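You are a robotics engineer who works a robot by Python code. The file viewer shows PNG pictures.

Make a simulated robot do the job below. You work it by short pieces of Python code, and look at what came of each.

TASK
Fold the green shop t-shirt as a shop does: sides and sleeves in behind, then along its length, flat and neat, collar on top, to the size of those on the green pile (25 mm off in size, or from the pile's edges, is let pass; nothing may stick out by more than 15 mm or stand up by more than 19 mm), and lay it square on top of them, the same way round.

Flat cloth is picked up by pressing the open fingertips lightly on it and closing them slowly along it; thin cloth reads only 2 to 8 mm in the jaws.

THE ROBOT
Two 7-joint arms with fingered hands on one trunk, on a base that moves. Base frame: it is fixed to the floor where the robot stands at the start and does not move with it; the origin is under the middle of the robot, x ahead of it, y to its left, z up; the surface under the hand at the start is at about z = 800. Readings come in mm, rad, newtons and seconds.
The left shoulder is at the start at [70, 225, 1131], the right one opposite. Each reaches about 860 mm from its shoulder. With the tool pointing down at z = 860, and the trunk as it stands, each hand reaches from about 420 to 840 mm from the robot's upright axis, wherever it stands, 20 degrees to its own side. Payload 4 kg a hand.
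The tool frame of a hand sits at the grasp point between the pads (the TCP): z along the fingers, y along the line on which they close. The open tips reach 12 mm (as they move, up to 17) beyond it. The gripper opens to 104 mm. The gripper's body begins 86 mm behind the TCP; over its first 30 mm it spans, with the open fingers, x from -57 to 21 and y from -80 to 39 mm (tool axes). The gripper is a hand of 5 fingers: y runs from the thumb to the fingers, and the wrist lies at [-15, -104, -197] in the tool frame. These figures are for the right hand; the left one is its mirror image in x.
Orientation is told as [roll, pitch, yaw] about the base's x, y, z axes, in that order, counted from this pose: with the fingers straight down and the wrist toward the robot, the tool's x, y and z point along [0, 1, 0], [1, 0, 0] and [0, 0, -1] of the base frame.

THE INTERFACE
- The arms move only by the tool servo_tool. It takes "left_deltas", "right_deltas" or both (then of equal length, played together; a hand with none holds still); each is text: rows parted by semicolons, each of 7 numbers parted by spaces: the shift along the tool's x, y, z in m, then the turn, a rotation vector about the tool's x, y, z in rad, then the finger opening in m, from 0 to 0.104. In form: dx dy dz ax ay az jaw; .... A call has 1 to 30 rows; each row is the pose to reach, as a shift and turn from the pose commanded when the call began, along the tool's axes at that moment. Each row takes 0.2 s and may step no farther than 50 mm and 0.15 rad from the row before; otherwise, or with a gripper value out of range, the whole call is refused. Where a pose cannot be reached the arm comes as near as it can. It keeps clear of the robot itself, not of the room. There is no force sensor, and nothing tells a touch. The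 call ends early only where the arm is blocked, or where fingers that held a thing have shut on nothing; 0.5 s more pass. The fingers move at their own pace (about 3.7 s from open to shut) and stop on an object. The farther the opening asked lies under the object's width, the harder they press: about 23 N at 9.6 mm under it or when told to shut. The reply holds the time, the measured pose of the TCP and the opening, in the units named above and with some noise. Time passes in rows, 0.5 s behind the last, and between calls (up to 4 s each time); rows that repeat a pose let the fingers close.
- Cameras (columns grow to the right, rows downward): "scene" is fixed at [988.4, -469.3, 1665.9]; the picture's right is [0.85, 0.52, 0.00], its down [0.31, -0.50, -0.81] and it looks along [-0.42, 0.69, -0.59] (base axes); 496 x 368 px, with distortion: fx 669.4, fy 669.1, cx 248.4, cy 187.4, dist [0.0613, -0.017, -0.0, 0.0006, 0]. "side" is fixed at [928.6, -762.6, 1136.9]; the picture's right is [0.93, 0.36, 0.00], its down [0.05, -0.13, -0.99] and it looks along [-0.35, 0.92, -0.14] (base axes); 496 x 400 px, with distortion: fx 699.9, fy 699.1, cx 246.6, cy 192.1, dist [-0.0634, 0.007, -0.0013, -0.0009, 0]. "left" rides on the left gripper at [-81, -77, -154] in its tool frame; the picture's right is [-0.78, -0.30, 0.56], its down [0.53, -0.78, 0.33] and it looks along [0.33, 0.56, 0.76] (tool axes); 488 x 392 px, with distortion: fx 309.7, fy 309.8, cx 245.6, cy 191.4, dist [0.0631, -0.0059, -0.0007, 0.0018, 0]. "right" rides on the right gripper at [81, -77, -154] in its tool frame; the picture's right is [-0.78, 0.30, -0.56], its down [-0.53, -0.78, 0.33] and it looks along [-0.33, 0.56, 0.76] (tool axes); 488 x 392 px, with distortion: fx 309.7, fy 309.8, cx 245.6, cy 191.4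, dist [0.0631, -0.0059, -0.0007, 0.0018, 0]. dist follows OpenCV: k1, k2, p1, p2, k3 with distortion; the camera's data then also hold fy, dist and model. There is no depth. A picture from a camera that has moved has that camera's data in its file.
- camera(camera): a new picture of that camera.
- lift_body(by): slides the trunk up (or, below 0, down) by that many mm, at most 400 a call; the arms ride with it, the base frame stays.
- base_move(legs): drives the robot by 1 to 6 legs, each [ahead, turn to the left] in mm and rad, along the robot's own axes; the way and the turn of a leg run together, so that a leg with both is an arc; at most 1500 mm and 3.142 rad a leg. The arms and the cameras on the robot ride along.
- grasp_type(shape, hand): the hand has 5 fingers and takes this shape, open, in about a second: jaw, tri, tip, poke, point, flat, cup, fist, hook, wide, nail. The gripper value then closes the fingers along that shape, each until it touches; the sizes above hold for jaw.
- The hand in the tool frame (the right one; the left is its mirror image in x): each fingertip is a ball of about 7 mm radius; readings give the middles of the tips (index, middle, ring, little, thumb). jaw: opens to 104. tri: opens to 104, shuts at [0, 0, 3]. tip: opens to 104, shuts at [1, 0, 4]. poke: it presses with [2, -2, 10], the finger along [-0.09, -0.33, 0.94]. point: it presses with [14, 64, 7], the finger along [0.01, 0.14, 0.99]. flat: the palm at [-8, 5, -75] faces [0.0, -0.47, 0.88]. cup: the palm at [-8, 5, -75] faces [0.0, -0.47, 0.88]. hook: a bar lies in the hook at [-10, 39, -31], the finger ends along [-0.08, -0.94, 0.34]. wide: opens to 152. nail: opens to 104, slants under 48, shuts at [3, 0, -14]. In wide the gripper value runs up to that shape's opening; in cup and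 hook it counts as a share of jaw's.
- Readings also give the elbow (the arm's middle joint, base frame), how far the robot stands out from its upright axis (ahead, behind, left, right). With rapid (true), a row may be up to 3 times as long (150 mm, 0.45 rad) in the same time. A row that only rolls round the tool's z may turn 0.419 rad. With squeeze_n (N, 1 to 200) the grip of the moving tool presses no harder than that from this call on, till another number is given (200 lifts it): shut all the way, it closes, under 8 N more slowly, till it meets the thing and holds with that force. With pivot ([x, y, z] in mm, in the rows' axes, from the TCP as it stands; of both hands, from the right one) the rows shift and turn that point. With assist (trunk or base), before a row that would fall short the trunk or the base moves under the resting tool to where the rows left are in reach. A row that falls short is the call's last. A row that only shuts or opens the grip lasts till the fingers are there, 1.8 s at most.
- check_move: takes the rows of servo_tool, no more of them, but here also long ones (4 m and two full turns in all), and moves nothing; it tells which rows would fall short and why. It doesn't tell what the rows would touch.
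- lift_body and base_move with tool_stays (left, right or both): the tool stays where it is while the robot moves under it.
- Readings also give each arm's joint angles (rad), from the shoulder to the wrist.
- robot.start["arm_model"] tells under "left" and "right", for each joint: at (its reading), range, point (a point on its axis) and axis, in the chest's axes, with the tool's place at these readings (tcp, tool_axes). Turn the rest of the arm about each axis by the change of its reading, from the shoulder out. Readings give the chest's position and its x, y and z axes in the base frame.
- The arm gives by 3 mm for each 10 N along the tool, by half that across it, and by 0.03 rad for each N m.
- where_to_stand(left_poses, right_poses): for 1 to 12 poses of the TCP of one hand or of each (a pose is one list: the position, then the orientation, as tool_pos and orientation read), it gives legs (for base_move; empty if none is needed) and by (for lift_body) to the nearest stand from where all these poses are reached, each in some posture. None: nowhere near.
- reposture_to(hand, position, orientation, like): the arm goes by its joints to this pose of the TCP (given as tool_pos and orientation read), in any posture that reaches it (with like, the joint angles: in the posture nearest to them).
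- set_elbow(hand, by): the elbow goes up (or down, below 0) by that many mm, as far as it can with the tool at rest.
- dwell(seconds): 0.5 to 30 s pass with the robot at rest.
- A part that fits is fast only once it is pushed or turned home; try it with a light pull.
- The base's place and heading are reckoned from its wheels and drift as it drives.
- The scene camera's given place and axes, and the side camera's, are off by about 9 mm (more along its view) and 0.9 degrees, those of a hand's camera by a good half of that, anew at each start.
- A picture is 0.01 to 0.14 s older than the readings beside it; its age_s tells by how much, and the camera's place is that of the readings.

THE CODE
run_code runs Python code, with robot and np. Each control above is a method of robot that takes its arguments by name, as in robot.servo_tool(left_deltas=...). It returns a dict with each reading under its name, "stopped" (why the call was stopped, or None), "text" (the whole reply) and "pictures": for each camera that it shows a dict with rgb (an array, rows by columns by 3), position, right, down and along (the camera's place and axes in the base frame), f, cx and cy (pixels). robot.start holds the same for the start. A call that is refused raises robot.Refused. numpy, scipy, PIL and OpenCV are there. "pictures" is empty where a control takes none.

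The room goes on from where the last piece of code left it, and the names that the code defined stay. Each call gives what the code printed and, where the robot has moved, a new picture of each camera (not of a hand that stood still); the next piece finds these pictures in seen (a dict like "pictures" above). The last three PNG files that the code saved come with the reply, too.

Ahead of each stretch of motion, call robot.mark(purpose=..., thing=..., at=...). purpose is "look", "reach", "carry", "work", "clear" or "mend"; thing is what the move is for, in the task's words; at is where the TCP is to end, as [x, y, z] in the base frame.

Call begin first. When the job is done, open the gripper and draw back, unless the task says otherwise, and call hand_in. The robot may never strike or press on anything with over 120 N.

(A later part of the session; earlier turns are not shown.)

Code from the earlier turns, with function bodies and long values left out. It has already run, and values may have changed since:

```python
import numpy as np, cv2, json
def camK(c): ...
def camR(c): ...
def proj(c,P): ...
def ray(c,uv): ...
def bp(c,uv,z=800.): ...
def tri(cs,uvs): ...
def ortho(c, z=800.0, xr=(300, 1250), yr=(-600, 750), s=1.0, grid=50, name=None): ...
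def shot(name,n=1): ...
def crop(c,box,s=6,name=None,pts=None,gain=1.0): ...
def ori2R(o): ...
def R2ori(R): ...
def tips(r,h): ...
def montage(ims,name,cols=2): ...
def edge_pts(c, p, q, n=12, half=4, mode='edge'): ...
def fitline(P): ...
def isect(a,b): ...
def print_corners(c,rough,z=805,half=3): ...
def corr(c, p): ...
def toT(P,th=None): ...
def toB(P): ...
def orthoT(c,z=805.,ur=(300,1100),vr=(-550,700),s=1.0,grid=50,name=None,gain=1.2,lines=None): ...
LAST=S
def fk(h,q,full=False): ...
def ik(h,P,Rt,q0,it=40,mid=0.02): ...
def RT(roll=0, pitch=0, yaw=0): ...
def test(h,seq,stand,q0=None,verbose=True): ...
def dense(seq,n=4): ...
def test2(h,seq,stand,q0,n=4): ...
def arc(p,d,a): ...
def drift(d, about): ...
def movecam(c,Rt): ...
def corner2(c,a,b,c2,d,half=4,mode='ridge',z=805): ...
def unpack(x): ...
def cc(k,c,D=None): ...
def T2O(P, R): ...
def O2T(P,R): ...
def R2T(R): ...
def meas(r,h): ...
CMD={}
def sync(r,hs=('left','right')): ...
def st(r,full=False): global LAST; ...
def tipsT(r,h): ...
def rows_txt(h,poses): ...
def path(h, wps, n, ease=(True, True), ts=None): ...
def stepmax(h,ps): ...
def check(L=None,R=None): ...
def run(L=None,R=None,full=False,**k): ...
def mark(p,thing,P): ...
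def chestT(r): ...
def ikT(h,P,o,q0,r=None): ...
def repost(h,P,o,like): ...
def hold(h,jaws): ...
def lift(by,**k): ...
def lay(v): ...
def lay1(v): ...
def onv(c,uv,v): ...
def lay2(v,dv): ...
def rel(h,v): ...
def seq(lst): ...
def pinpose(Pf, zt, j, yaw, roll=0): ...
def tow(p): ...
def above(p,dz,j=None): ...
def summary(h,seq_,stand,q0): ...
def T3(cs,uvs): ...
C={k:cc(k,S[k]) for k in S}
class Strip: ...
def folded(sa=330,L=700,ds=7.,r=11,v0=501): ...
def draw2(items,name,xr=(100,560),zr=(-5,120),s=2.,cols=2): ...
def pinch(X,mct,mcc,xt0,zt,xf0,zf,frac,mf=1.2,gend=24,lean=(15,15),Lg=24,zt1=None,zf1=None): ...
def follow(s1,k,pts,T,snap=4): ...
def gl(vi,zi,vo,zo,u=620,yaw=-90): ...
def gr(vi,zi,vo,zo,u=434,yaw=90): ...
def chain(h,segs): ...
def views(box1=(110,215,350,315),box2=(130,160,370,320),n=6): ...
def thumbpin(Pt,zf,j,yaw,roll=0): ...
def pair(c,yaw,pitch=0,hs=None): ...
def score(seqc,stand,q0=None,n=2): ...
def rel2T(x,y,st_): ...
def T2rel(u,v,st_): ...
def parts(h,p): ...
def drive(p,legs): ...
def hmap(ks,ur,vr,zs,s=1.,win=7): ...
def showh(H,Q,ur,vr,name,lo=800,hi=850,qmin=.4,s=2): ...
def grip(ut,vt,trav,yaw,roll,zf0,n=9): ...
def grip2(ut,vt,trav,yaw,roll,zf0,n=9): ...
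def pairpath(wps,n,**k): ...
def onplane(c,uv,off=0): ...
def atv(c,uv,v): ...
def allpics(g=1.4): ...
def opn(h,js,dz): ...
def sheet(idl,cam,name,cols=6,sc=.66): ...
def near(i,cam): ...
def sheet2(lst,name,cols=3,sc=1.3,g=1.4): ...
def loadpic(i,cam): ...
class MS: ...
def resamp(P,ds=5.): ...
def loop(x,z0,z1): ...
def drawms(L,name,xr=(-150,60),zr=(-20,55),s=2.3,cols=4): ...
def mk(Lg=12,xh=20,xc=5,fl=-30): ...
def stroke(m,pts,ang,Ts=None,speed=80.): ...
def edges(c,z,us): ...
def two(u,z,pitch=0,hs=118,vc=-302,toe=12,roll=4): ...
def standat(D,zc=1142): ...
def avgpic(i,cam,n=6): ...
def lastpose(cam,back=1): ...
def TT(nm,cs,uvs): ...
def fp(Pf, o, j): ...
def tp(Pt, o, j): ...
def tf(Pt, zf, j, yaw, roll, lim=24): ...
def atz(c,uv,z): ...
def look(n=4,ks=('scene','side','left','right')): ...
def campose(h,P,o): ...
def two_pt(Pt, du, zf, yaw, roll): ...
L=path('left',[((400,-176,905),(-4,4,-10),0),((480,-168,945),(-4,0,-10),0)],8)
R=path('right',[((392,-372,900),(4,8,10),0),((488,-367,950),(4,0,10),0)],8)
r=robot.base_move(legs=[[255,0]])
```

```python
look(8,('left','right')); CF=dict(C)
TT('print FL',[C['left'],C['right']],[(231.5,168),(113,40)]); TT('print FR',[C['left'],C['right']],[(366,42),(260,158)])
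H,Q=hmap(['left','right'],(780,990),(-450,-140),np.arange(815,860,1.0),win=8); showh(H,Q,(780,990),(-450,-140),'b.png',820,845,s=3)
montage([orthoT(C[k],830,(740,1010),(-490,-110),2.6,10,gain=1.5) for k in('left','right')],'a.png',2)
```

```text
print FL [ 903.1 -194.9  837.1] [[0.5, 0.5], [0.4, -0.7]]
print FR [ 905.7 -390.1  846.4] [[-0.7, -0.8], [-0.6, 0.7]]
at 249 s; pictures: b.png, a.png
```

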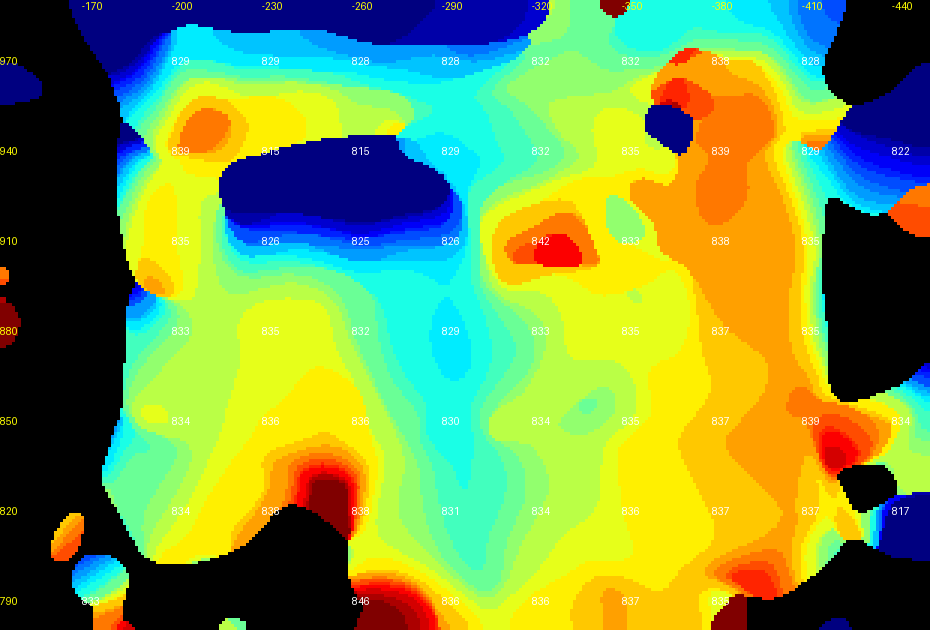

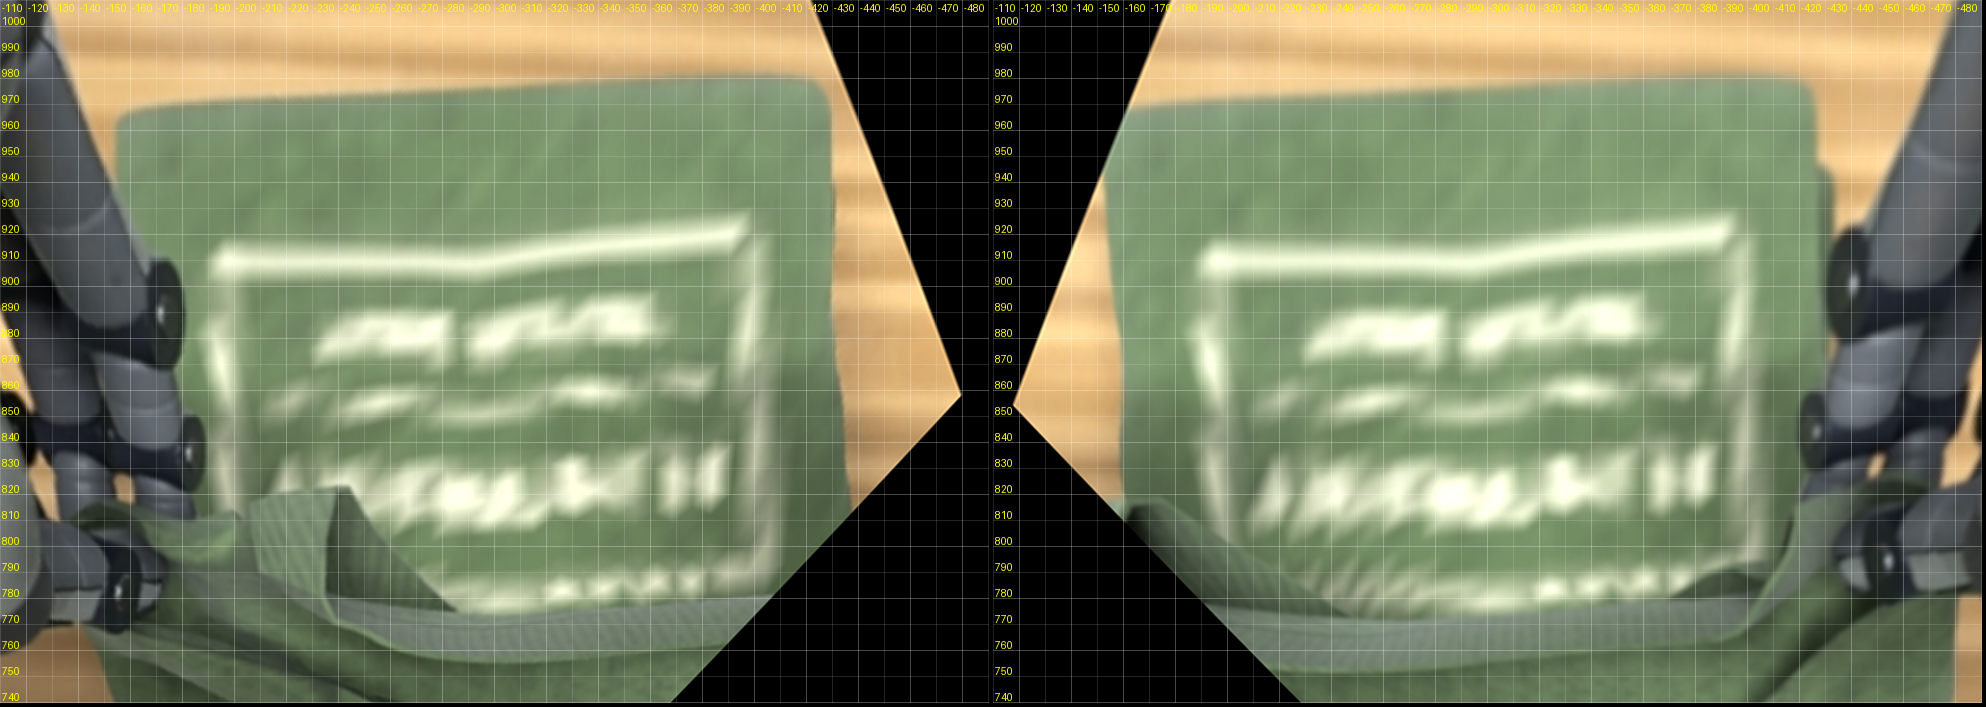

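```python
L=path('left',[((850,-184,915),(-4,4,-10),0),((925,-178,872),(-4,8,-10),0),((948,-177,858),(-4,10,-10),0)],12)
R=path('right',[((868,-386,918),(4,4,10),0),((945,-380,874),(4,10,10),0),((970,-379,858),(4,12,10),0)],12)
check(L,R)
```

```text
left 12 rows, max step 26.2 mm 0.022 rad
right 12 rows, max step 28.5 mm 0.033 rad
every row is in reach
left fingertips at the last pose, as now bent (base frame): [[977.0, -22.0, 859.0], [975.0, -4.0, 859.0], [972.0, 12.0, 859.0], [972.0, 28.0, 871.0], [964.0, -17.0, 861.0]]
right fingertips at the last pose, as now bent (base frame): [[1027.0, -202.0, 859.0], [1030.0, -218.0, 857.0], [1032.0, -236.0, 859.0], [1037.0, -251.0, 870.0], [1017.0, -212.0, 858.0]]
at 249 s; pictures: scene, side
```

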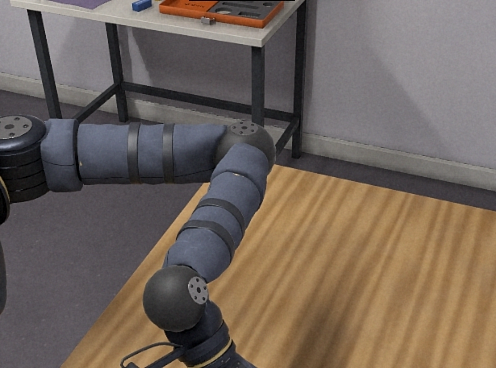

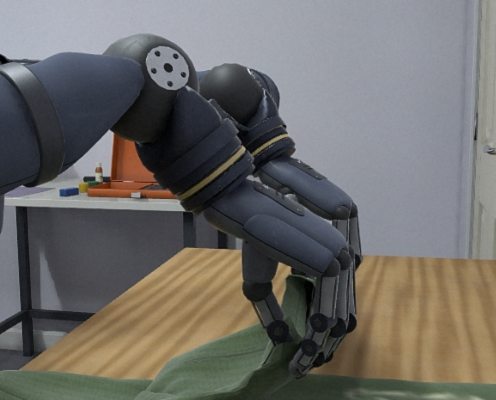

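```python
r=run(L,R,True)
look(4)
montage([crop(C['left'],(0,0,488,392),2,gain=1.6),crop(C['right'],(0,0,488,392),2,gain=1.6)],'a.png',2)
crop(C['side'],(0,200,496,400),3,'b.png',gain=1.6)
```

```text
t 252.0 stopped None chest [ 196.8 -201.1 1142.1] hd -6.6
  left [ 945.1 -177.4  860.7] [-4.1 10.2 -9.9] gap 6.3 meas-cmd [-2.9 -0.4  2.7] q [ 1.38  0.45 -1.59  1.21  0.79 -0.82  1.05]
    tips [[-7.3, 10.9, 3.7], [11.5, 8.1, 2.4], [27.1, 5.1, 0.8], [42.4, 6.7, -11.6], [-2.3, -1.7, 0.0]]
  right [ 966.9 -378.6  860.9] [ 3.7 12.  10.1] gap 0.4 meas-cmd [-3.1  0.4  2.9] q [ 1.24  0.24 -1.19  0.82  0.97 -0.71  0.31]
    tips [[6.0, 7.3, 4.3], [-10.6, 4.9, 3.8], [-28.5, 1.0, 0.0], [-43.8, 2.9, -12.3], [-0.1, -5.0, 2.2]]
at 252 s; pictures: scene, right, left, side, a.png, b.png
```

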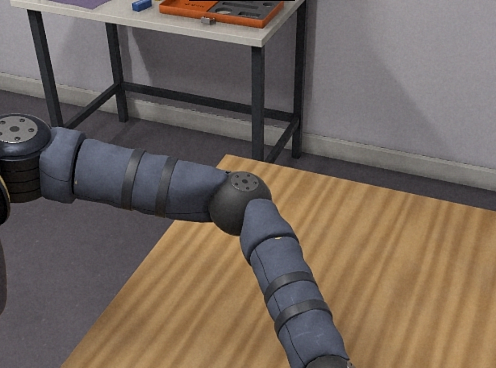

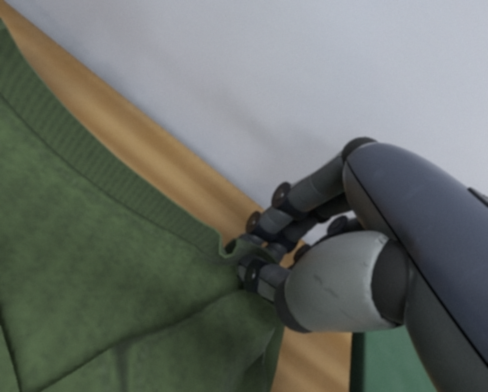

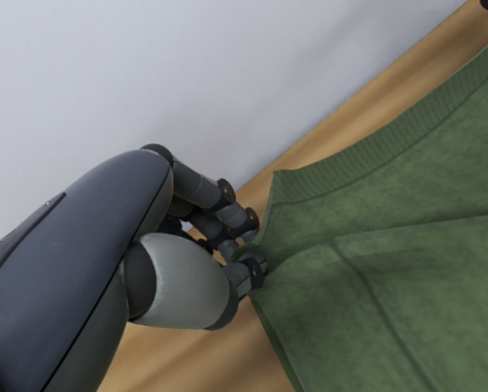

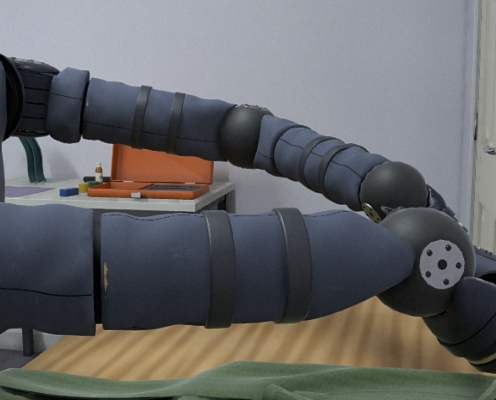

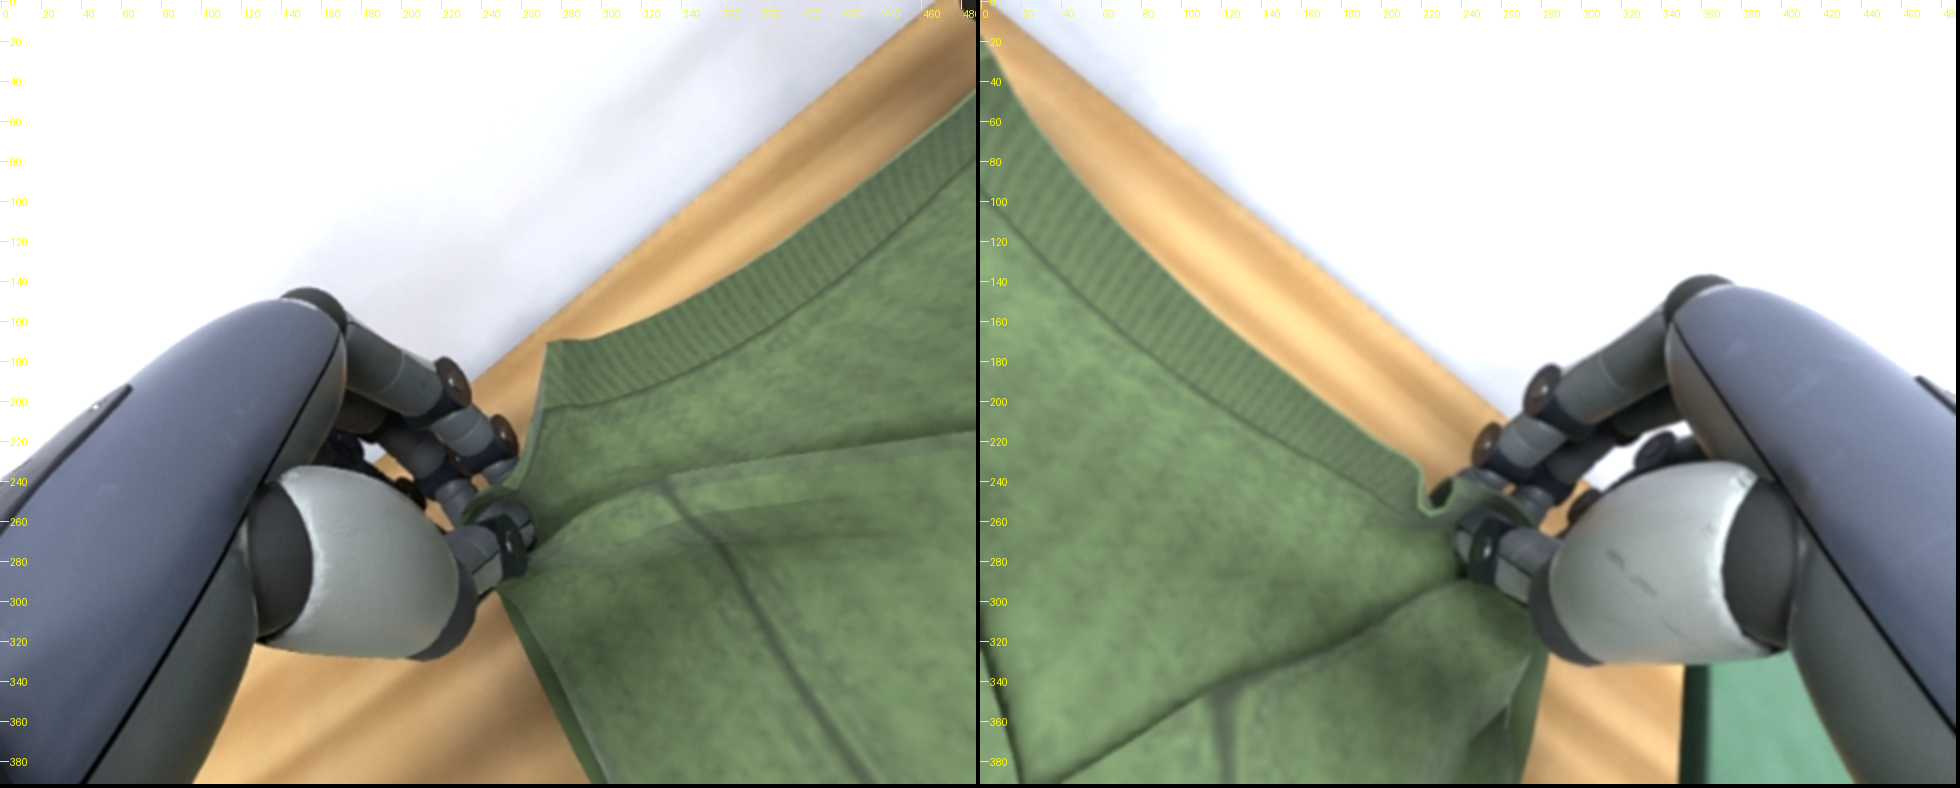

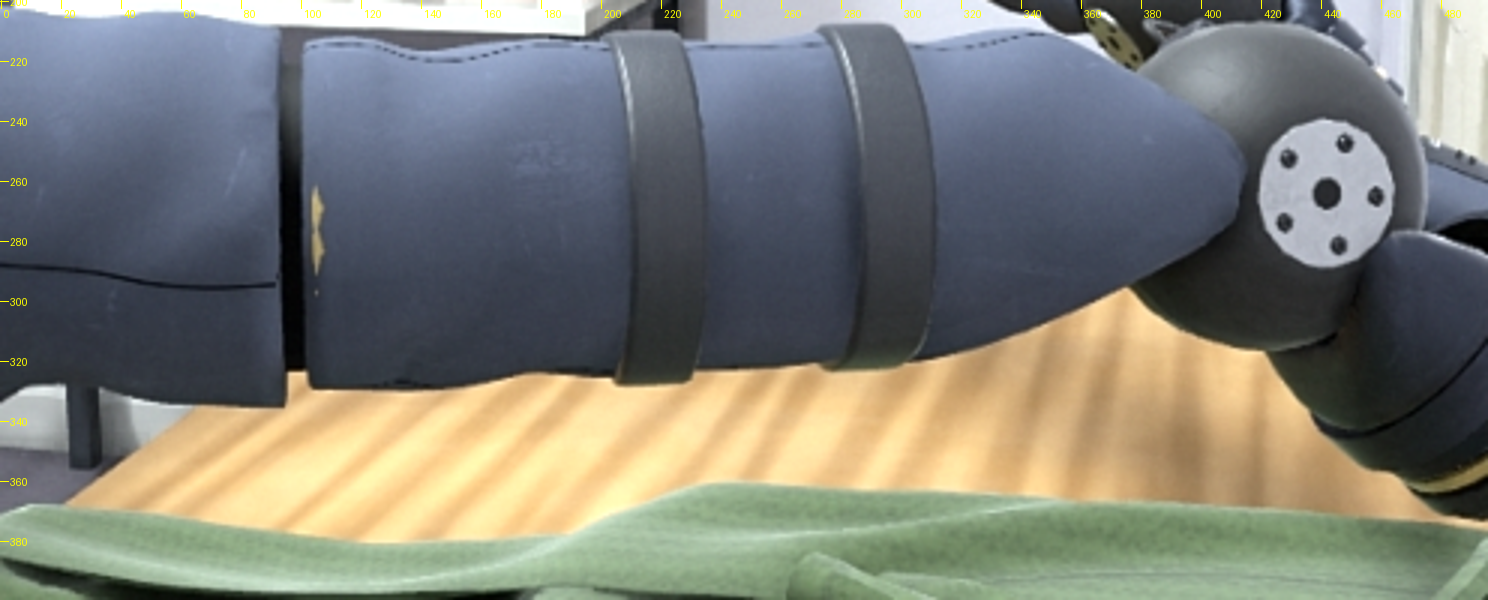

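```python
sync(LAST)
sq={}
for h,sg in(('left',-1),('right',1)):
    P,R_,_=CMD[h]; o=tuple(R2T(R_)); Pt=P+R_@[0,-9,2.8]
    s=[tp(Pt,o,j) for j in (7,13,19,25)]
    keep=dict(CMD); CMD[h]=list(s[-1])
    s+=path(h,[(s[-1][0]+[-6,0,35],o,34),((735,-295-sg*98,1040),(4*sg,-10,10*sg),60)],12); CMD.update(keep); sq[h]=s
mark('mend','green t-shirt: pull the side flaps and sleeves in',(735,-295,1040))
check(sq['left'],sq['right']); r=run(sq['left'],sq['right'])
look(8); C11=dict(C)
montage([crop(C['left'],(0,0,488,392),2,gain=1.5),crop(C['right'],(0,0,488,392),2,gain=1.5)],'a.png',2)
montage([orthoT(C[k],845,(580,1050),(-510,-100),2.2,50,gain=1.6) for k in ('left','right')],'b.png',2)
crop(C['side'],(0,300,496,400),4,'c.png',gain=1.6)
```

```text
left 16 rows, max step 37.3 mm 0.065 rad
right 16 rows, max step 40.5 mm 0.070 rad
every row is in reach
left fingertips at the last pose, as now bent (base frame): [[772.0, -76.0, 1035.0], [769.0, -58.0, 1035.0], [767.0, -42.0, 1036.0], [771.0, -26.0, 1048.0], [760.0, -71.0, 1040.0]]
right fingertips at the last pose, as now bent (base frame): [[798.0, -255.0, 1035.0], [802.0, -272.0, 1034.0], [804.0, -290.0, 1037.0], [813.0, -303.0, 1047.0], [789.0, -265.0, 1038.0]]
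t 255.9 stopped None chest [ 197.  -201.2 1141.5] hd -6.6
  left [ 735.1 -196.1 1039.5] [ -4.   -9.7 -10. ] gap 58.5 meas-cmd [ 0.1  0.9 -0.5] q [ 1.75  0.58 -1.46  1.81  1.34 -1.51  1.22]
  right [ 734.4 -393.5 1039.4] [ 4.1 -9.7 10. ] gap 58.5 meas-cmd [-0.6 -0.5 -0.6] q [ 1.48  0.65 -1.11  1.73  1.28 -1.59  0.73]
at 256 s; pictures: scene, right, left, side, a.png, b.png, c.png
```

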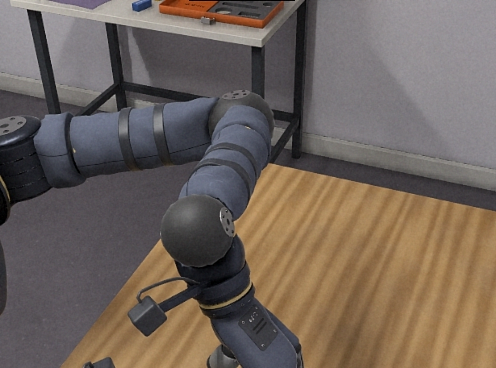

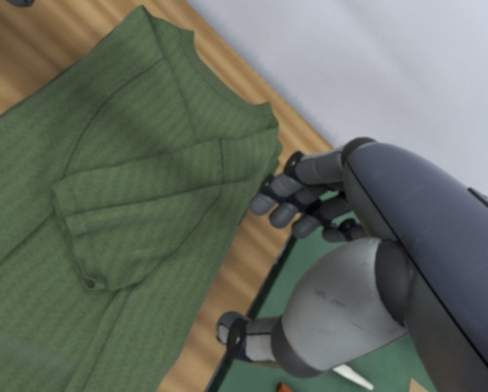

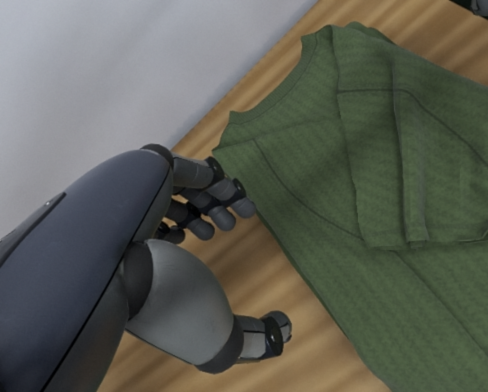

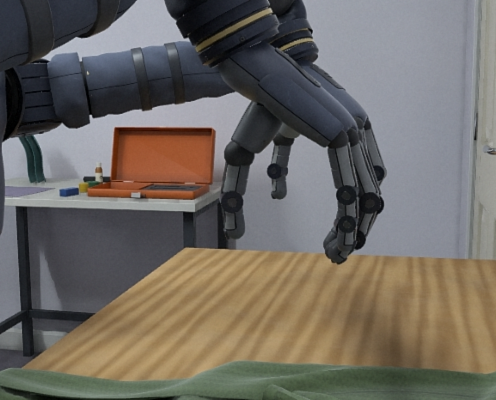

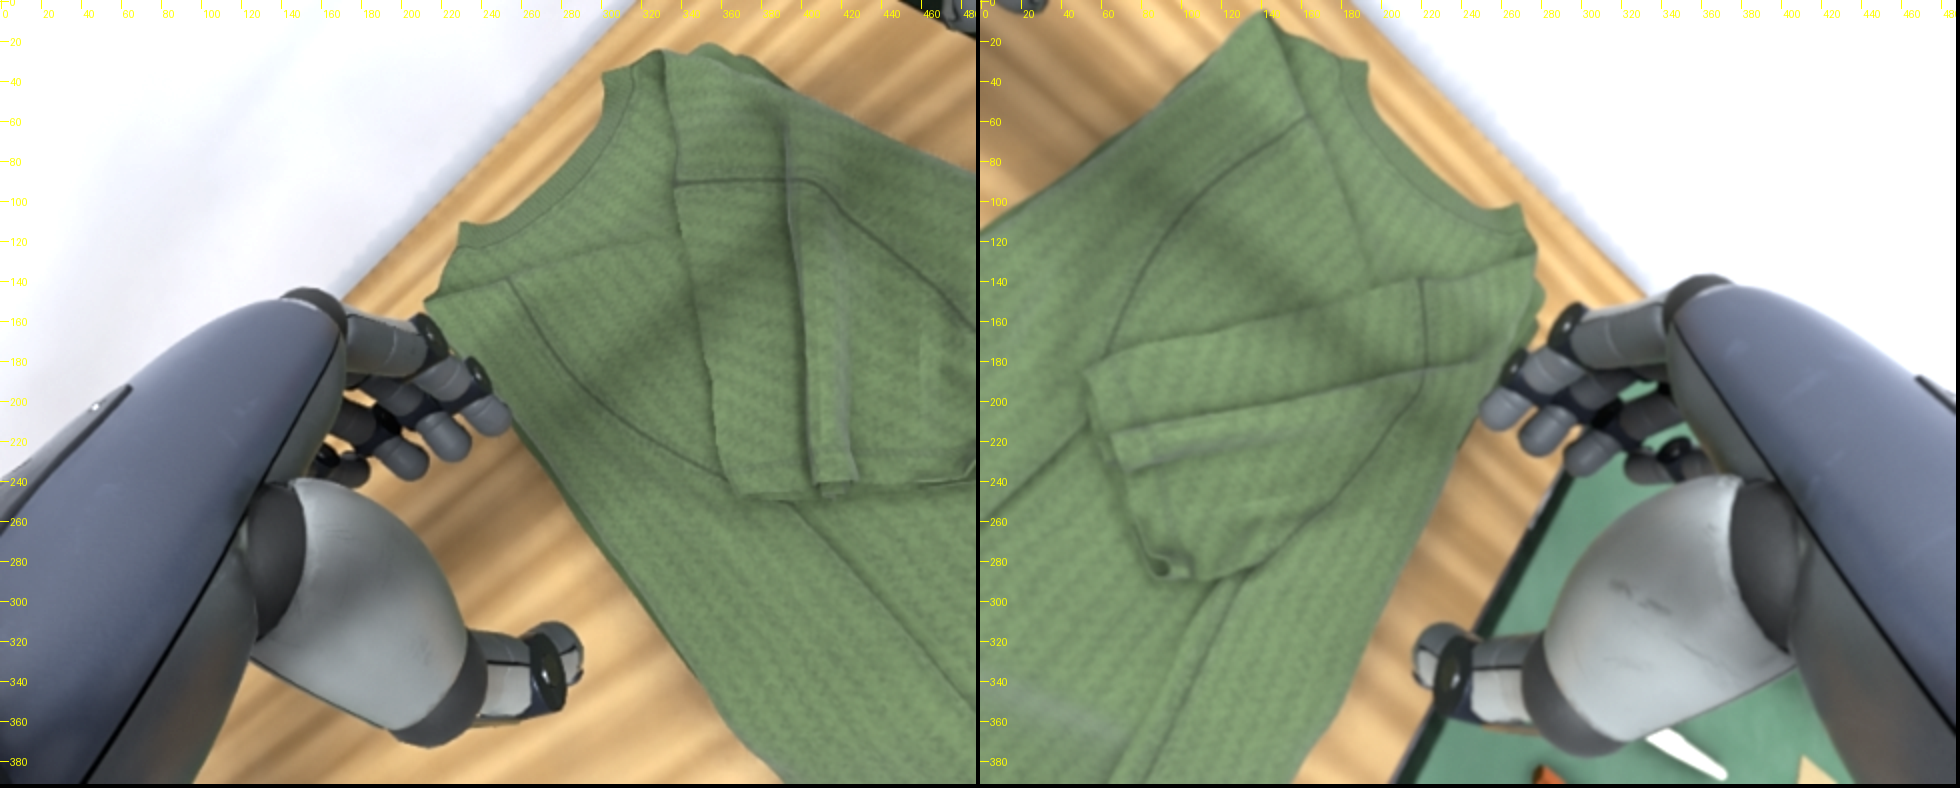

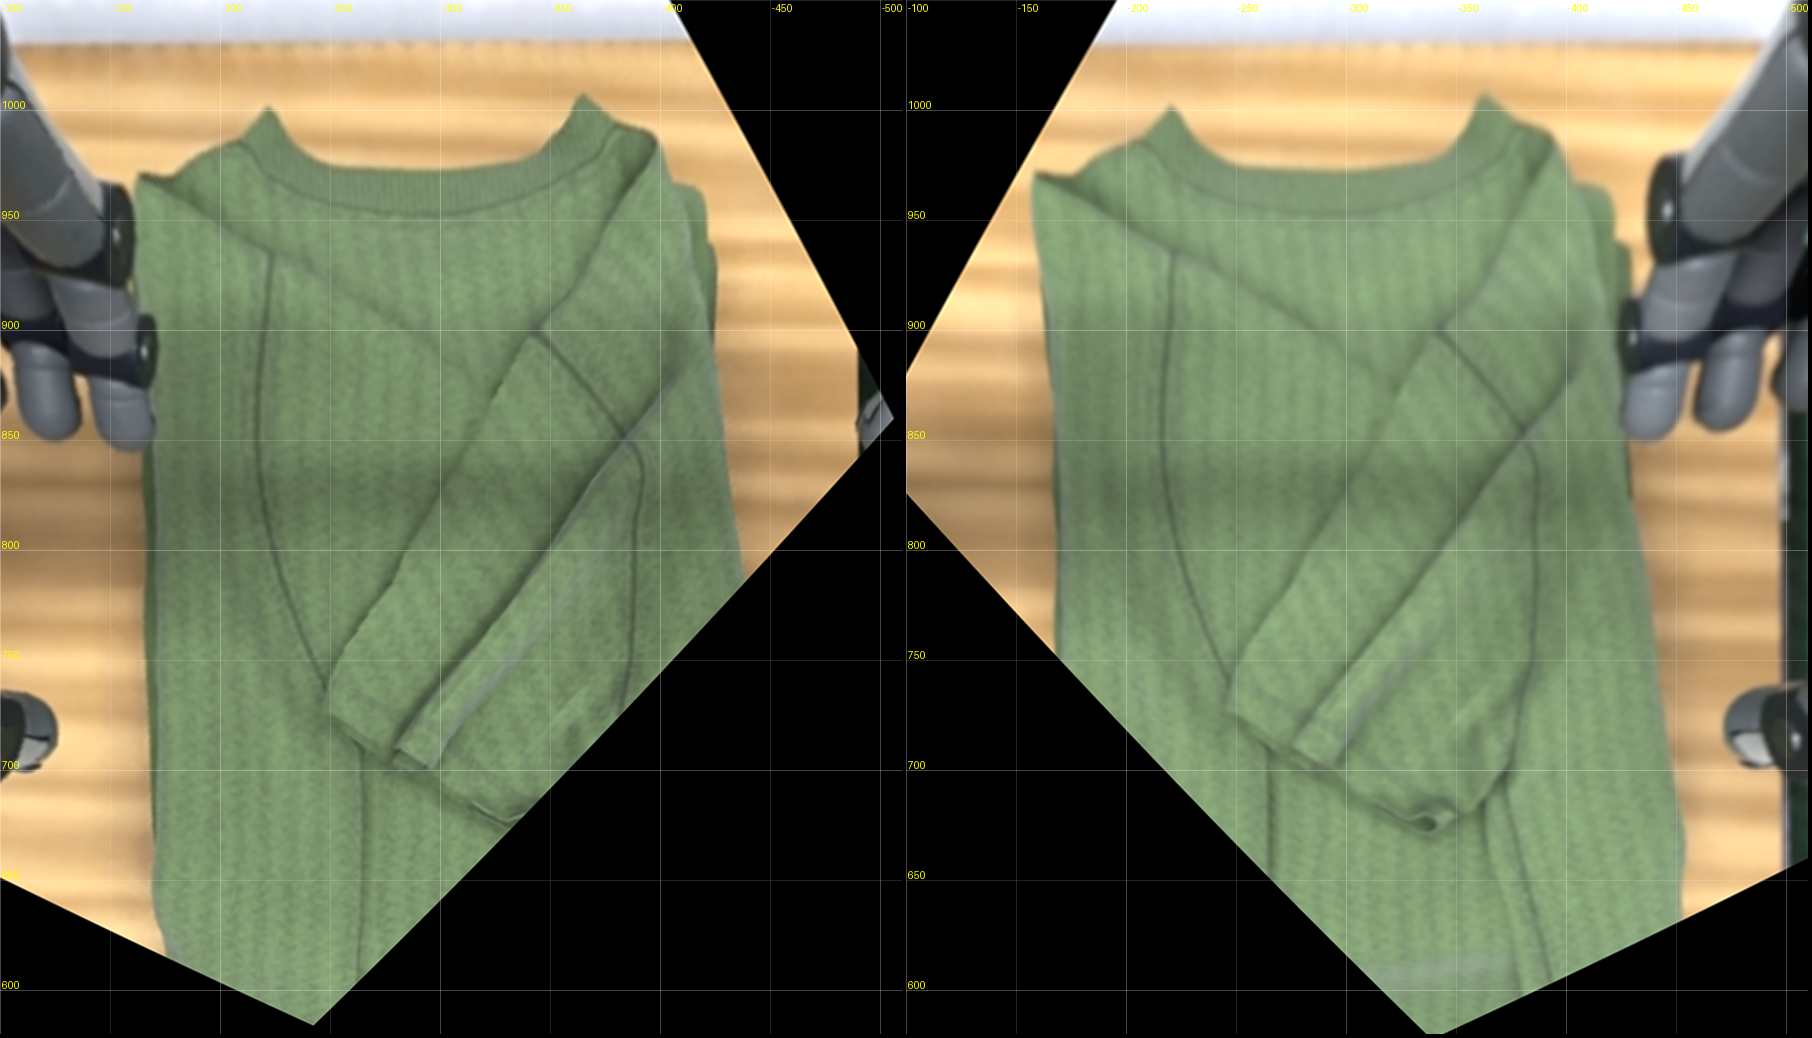

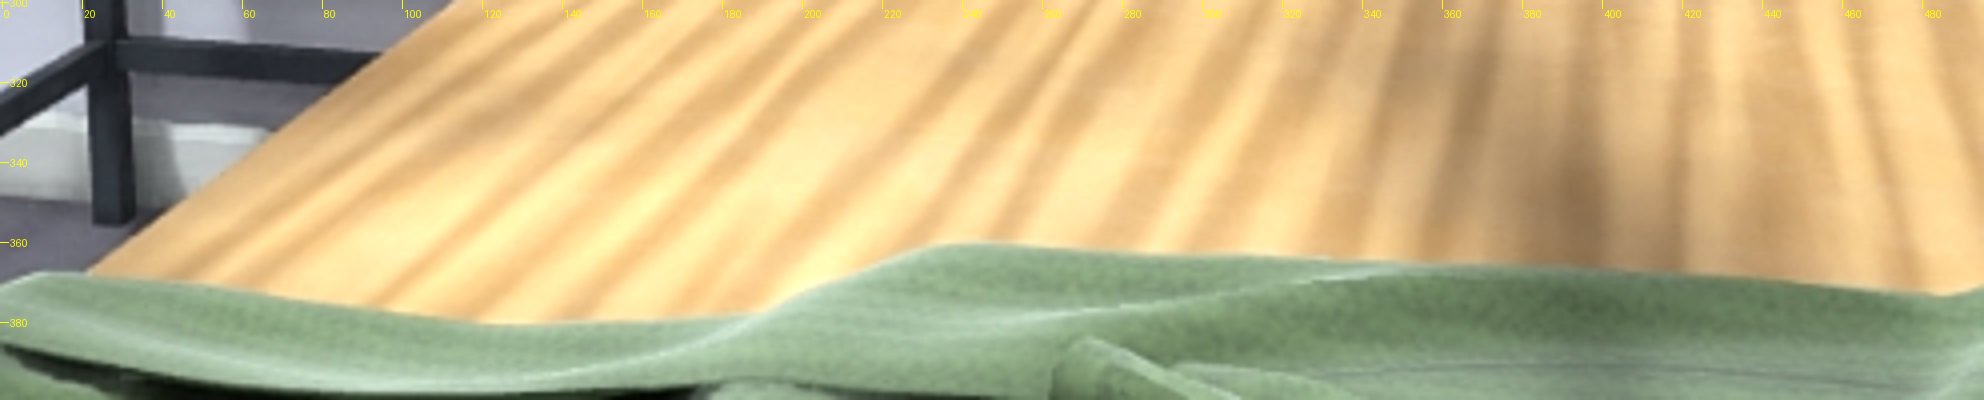

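```python
ur=(600,1010); vr=(-480,-130)
H,Q=hmap(['left','right'],ur,vr,np.arange(815,885,1.0),win=5)
showh(H,Q,ur,vr,'a.png',lo=832,hi=868,s=3)
montage([crop(C['left'],(290,10,440,150),6,gain=1.8),crop(C['right'],(170,80,310,220),6,gain=1.8)],'b.png',2)
crop(C['right'],(30,150,250,392),6,'c.png',gain=1.8)
```

```text
at 256 s; pictures: a.png, b.png, c.png
```

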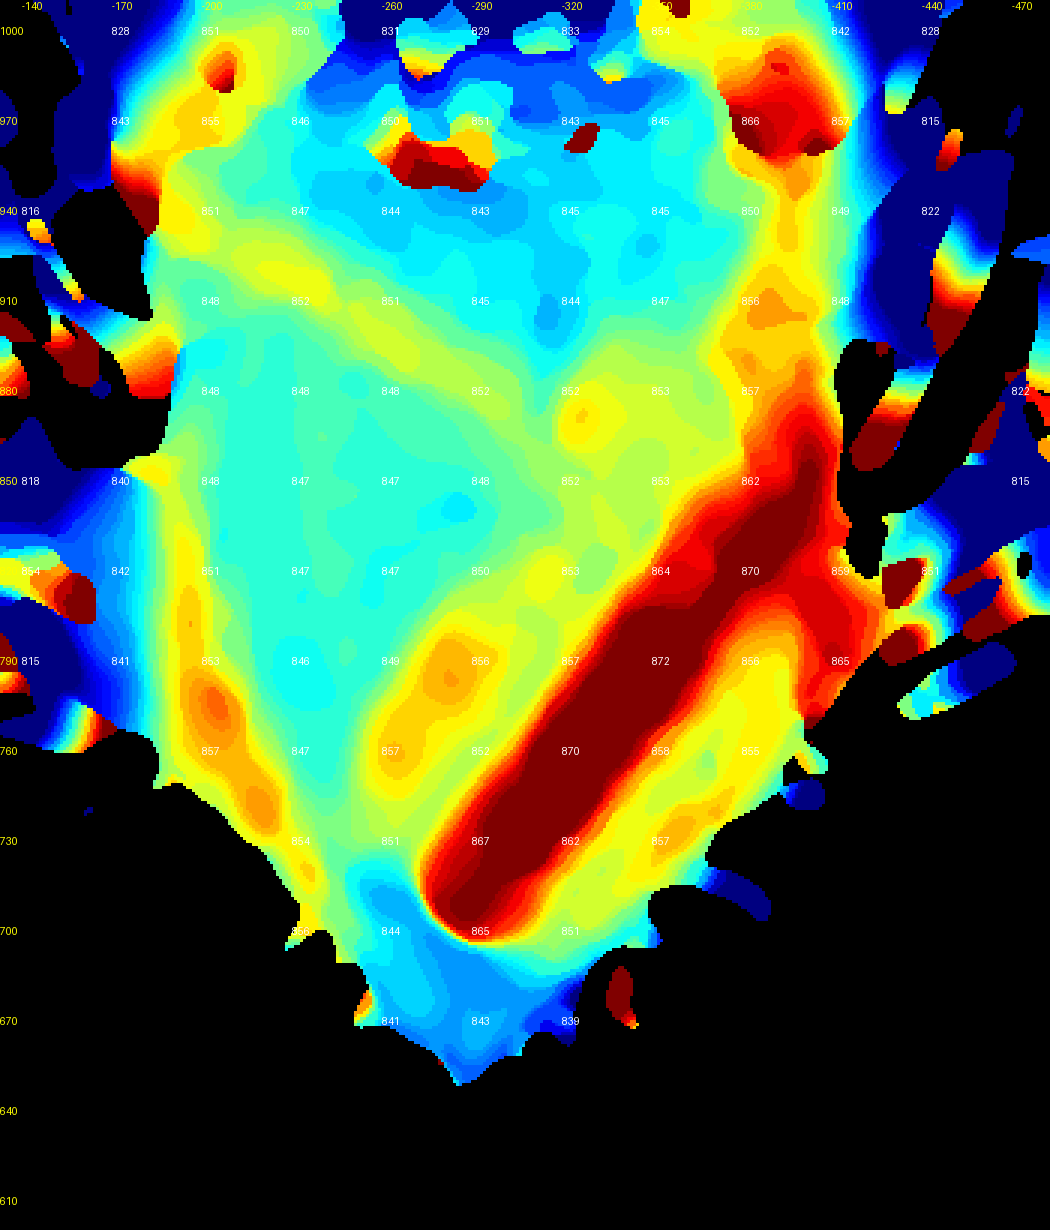

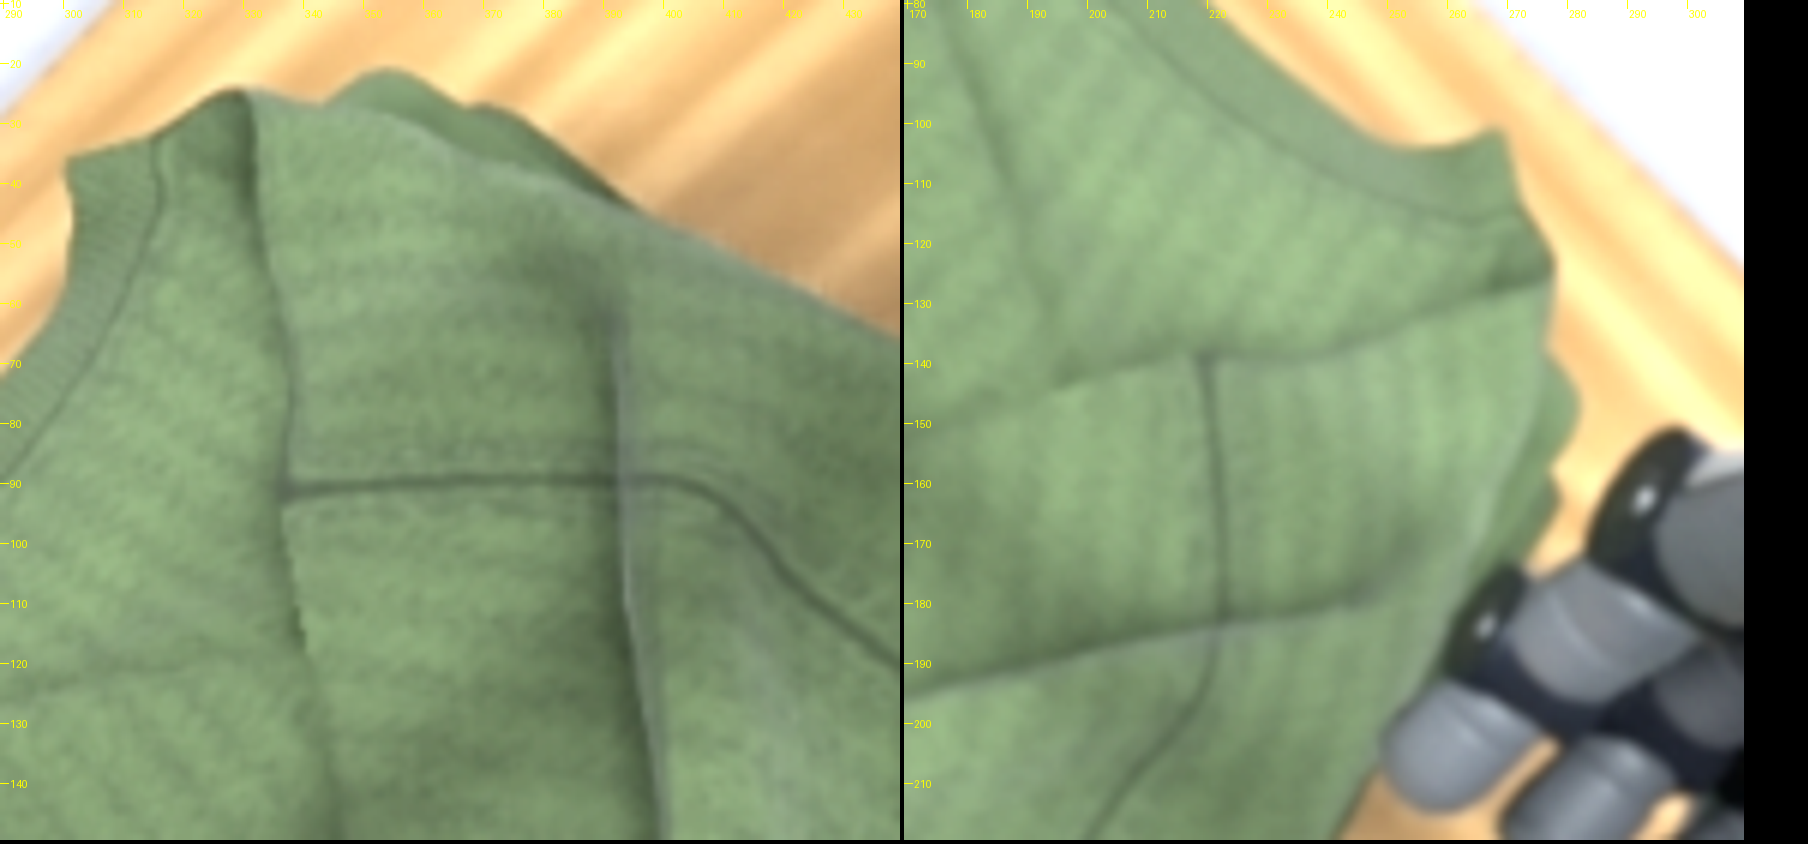

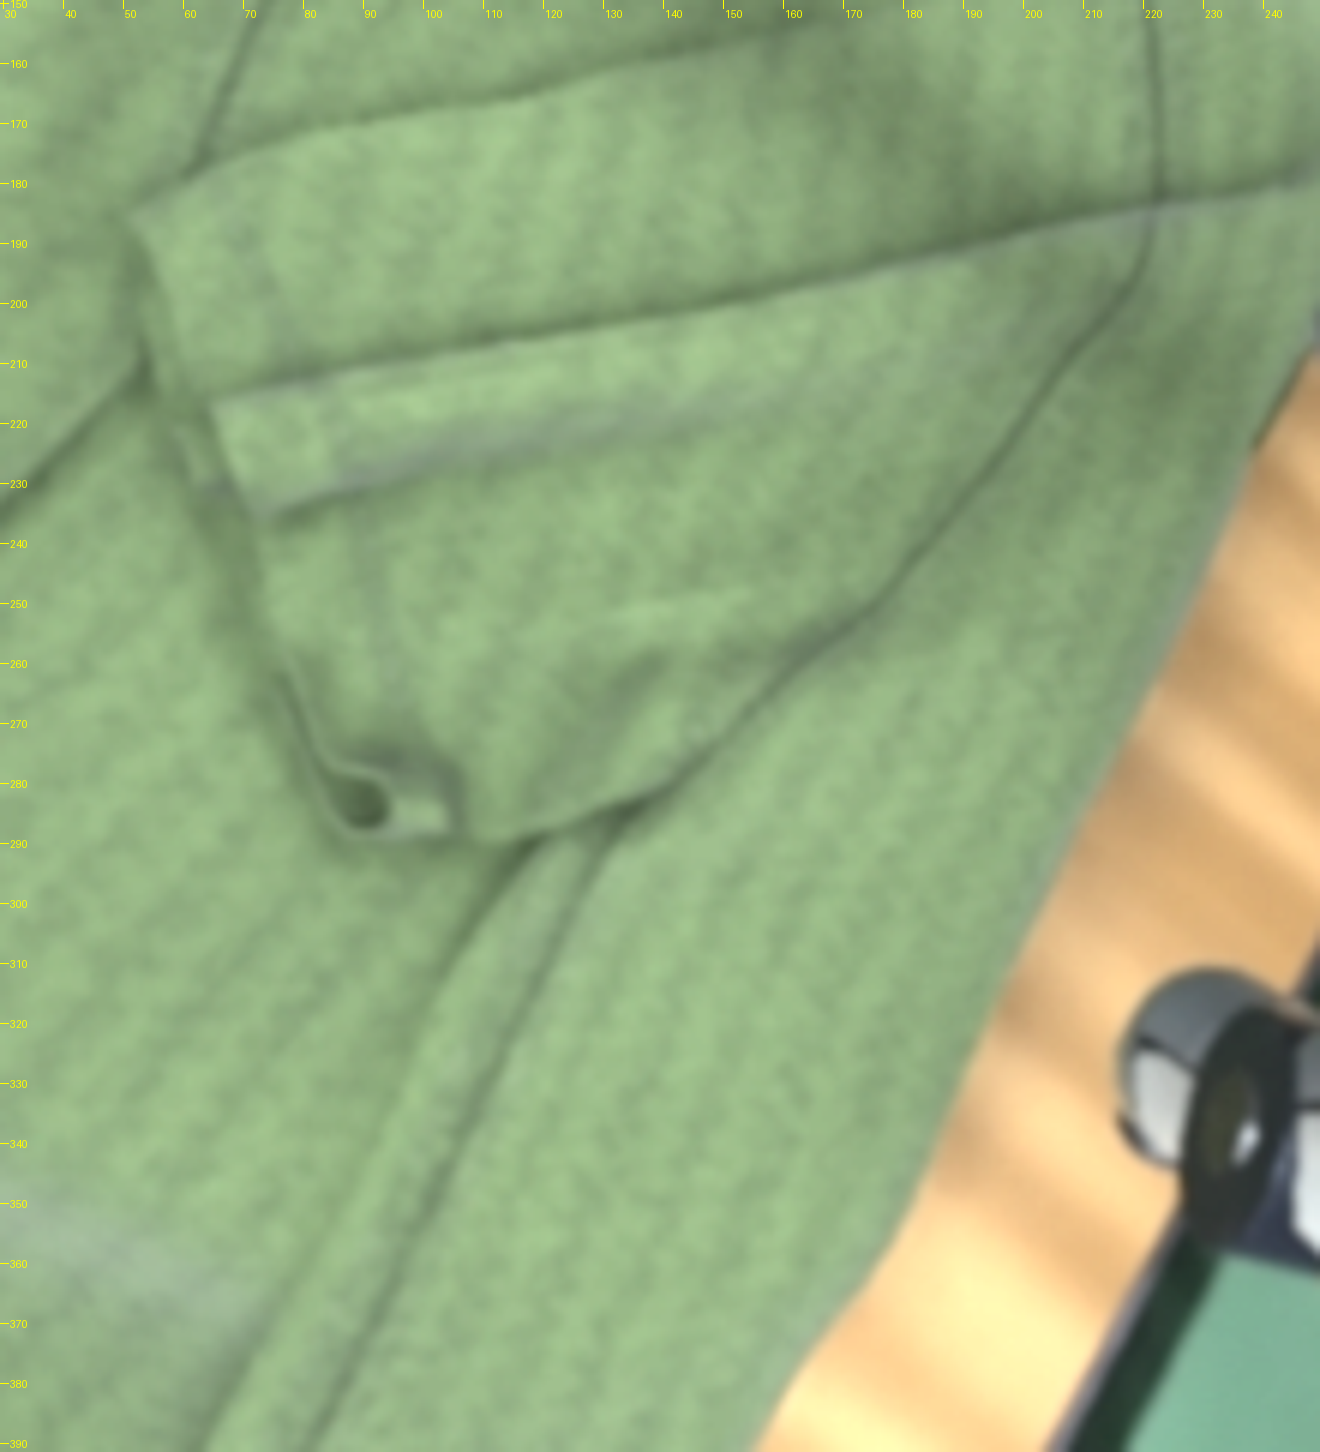

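```python
H2,Q2=hmap(['left','right'],(1020,1060),(-380,-220),np.arange(785,815,.5),win=12); print('table z',np.median(H2),np.percentile(H2,[20,80]),np.median(Q2))
for nm,a,b in [('cuff top',(370,249),(51,186)),('pleat end',(408,240),(65,217)),('R shoulder pt',(337,92),(219,138)),('L shoulder pt',(255,139),(163,58)),('L neck',(229,111),(193,30)),('R neck',(301,36),(269,101)),('R corner',(329,25),(278,125)),('L corner',(211,150),(141,5))]:
    print(nm,end=' '); T3(['left','right'],[a,b])
ur=(690,800); vr=(-320,-220)
H,Q=hmap(['left','right'],ur,vr,np.arange(835,875,.5),win=3.5)
print('v   ',np.arange(-225,-320,-10))
for u in range(790,695,-8): print(u,H[ur[1]-u,[vr[1]-v for v in range(-225,-320,-10)]].round().astype(int))
montage([orthoT(C[k],850,(680,800),(-330,-210),7,10,gain=1.8) for k in('left','right')],'a.png',2)
```

```text
table z 805.0 [798.  814.5] 0.91759706
cuff top [ 725.2 -247.1  851.5] [[-0.6, -0.8], [-0.9, 0.7]]
pleat end [ 708.6 -279.8  873. ] [[-0.1, -0.1], [-0.1, 0.1]]
R shoulder pt [ 892.4 -340.   857.5] [[-0.2, -0.3], [-0.3, 0.2]]
L shoulder pt [ 921.3 -226.6  861.3] [[-0.2, -0.3], [-0.3, 0.3]]
L neck [ 998.  -221.2  849.4] [[-0.0, -0.0], [-0.0, 0.0]]
R neck [ 993.4 -360.5  860.3] [[0.0, 0.0], [0.0, -0.0]]
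R corner [ 973.2 -391.6  860.4] [[0.0, 0.1], [0.0, -0.0]]
L corner [ 952.7 -168.9  867.6] [[0.3, 0.4], [0.4, -0.4]]
v    [-225 -235 -245 -255 -265 -275 -285 -295 -305 -315]
790 [846 846 848 846 851 857 857 856 853 850]
782 [846 846 847 847 855 858 856 854 851 852]
774 [846 846 847 852 856 856 855 854 852 850]
766 [848 847 847 855 856 854 854 852 856 868]
758 [848 847 848 856 856 853 852 852 863 870]
750 [852 848 848 855 856 853 852 861 868 870]
742 [855 849 850 852 853 852 857 868 869 872]
734 [854 850 850 852 852 852 863 868 870 873]
726 [856 852 849 848 850 858 866 869 872 862]
718 [856 856 850 844 847 863 868 868 866 858]
710 [852 854 848 843 843 867 870 868 862 852]
702 [854 850 851 847 844 844 868 865 856 850]
at 256 s; pictures: a.png
```

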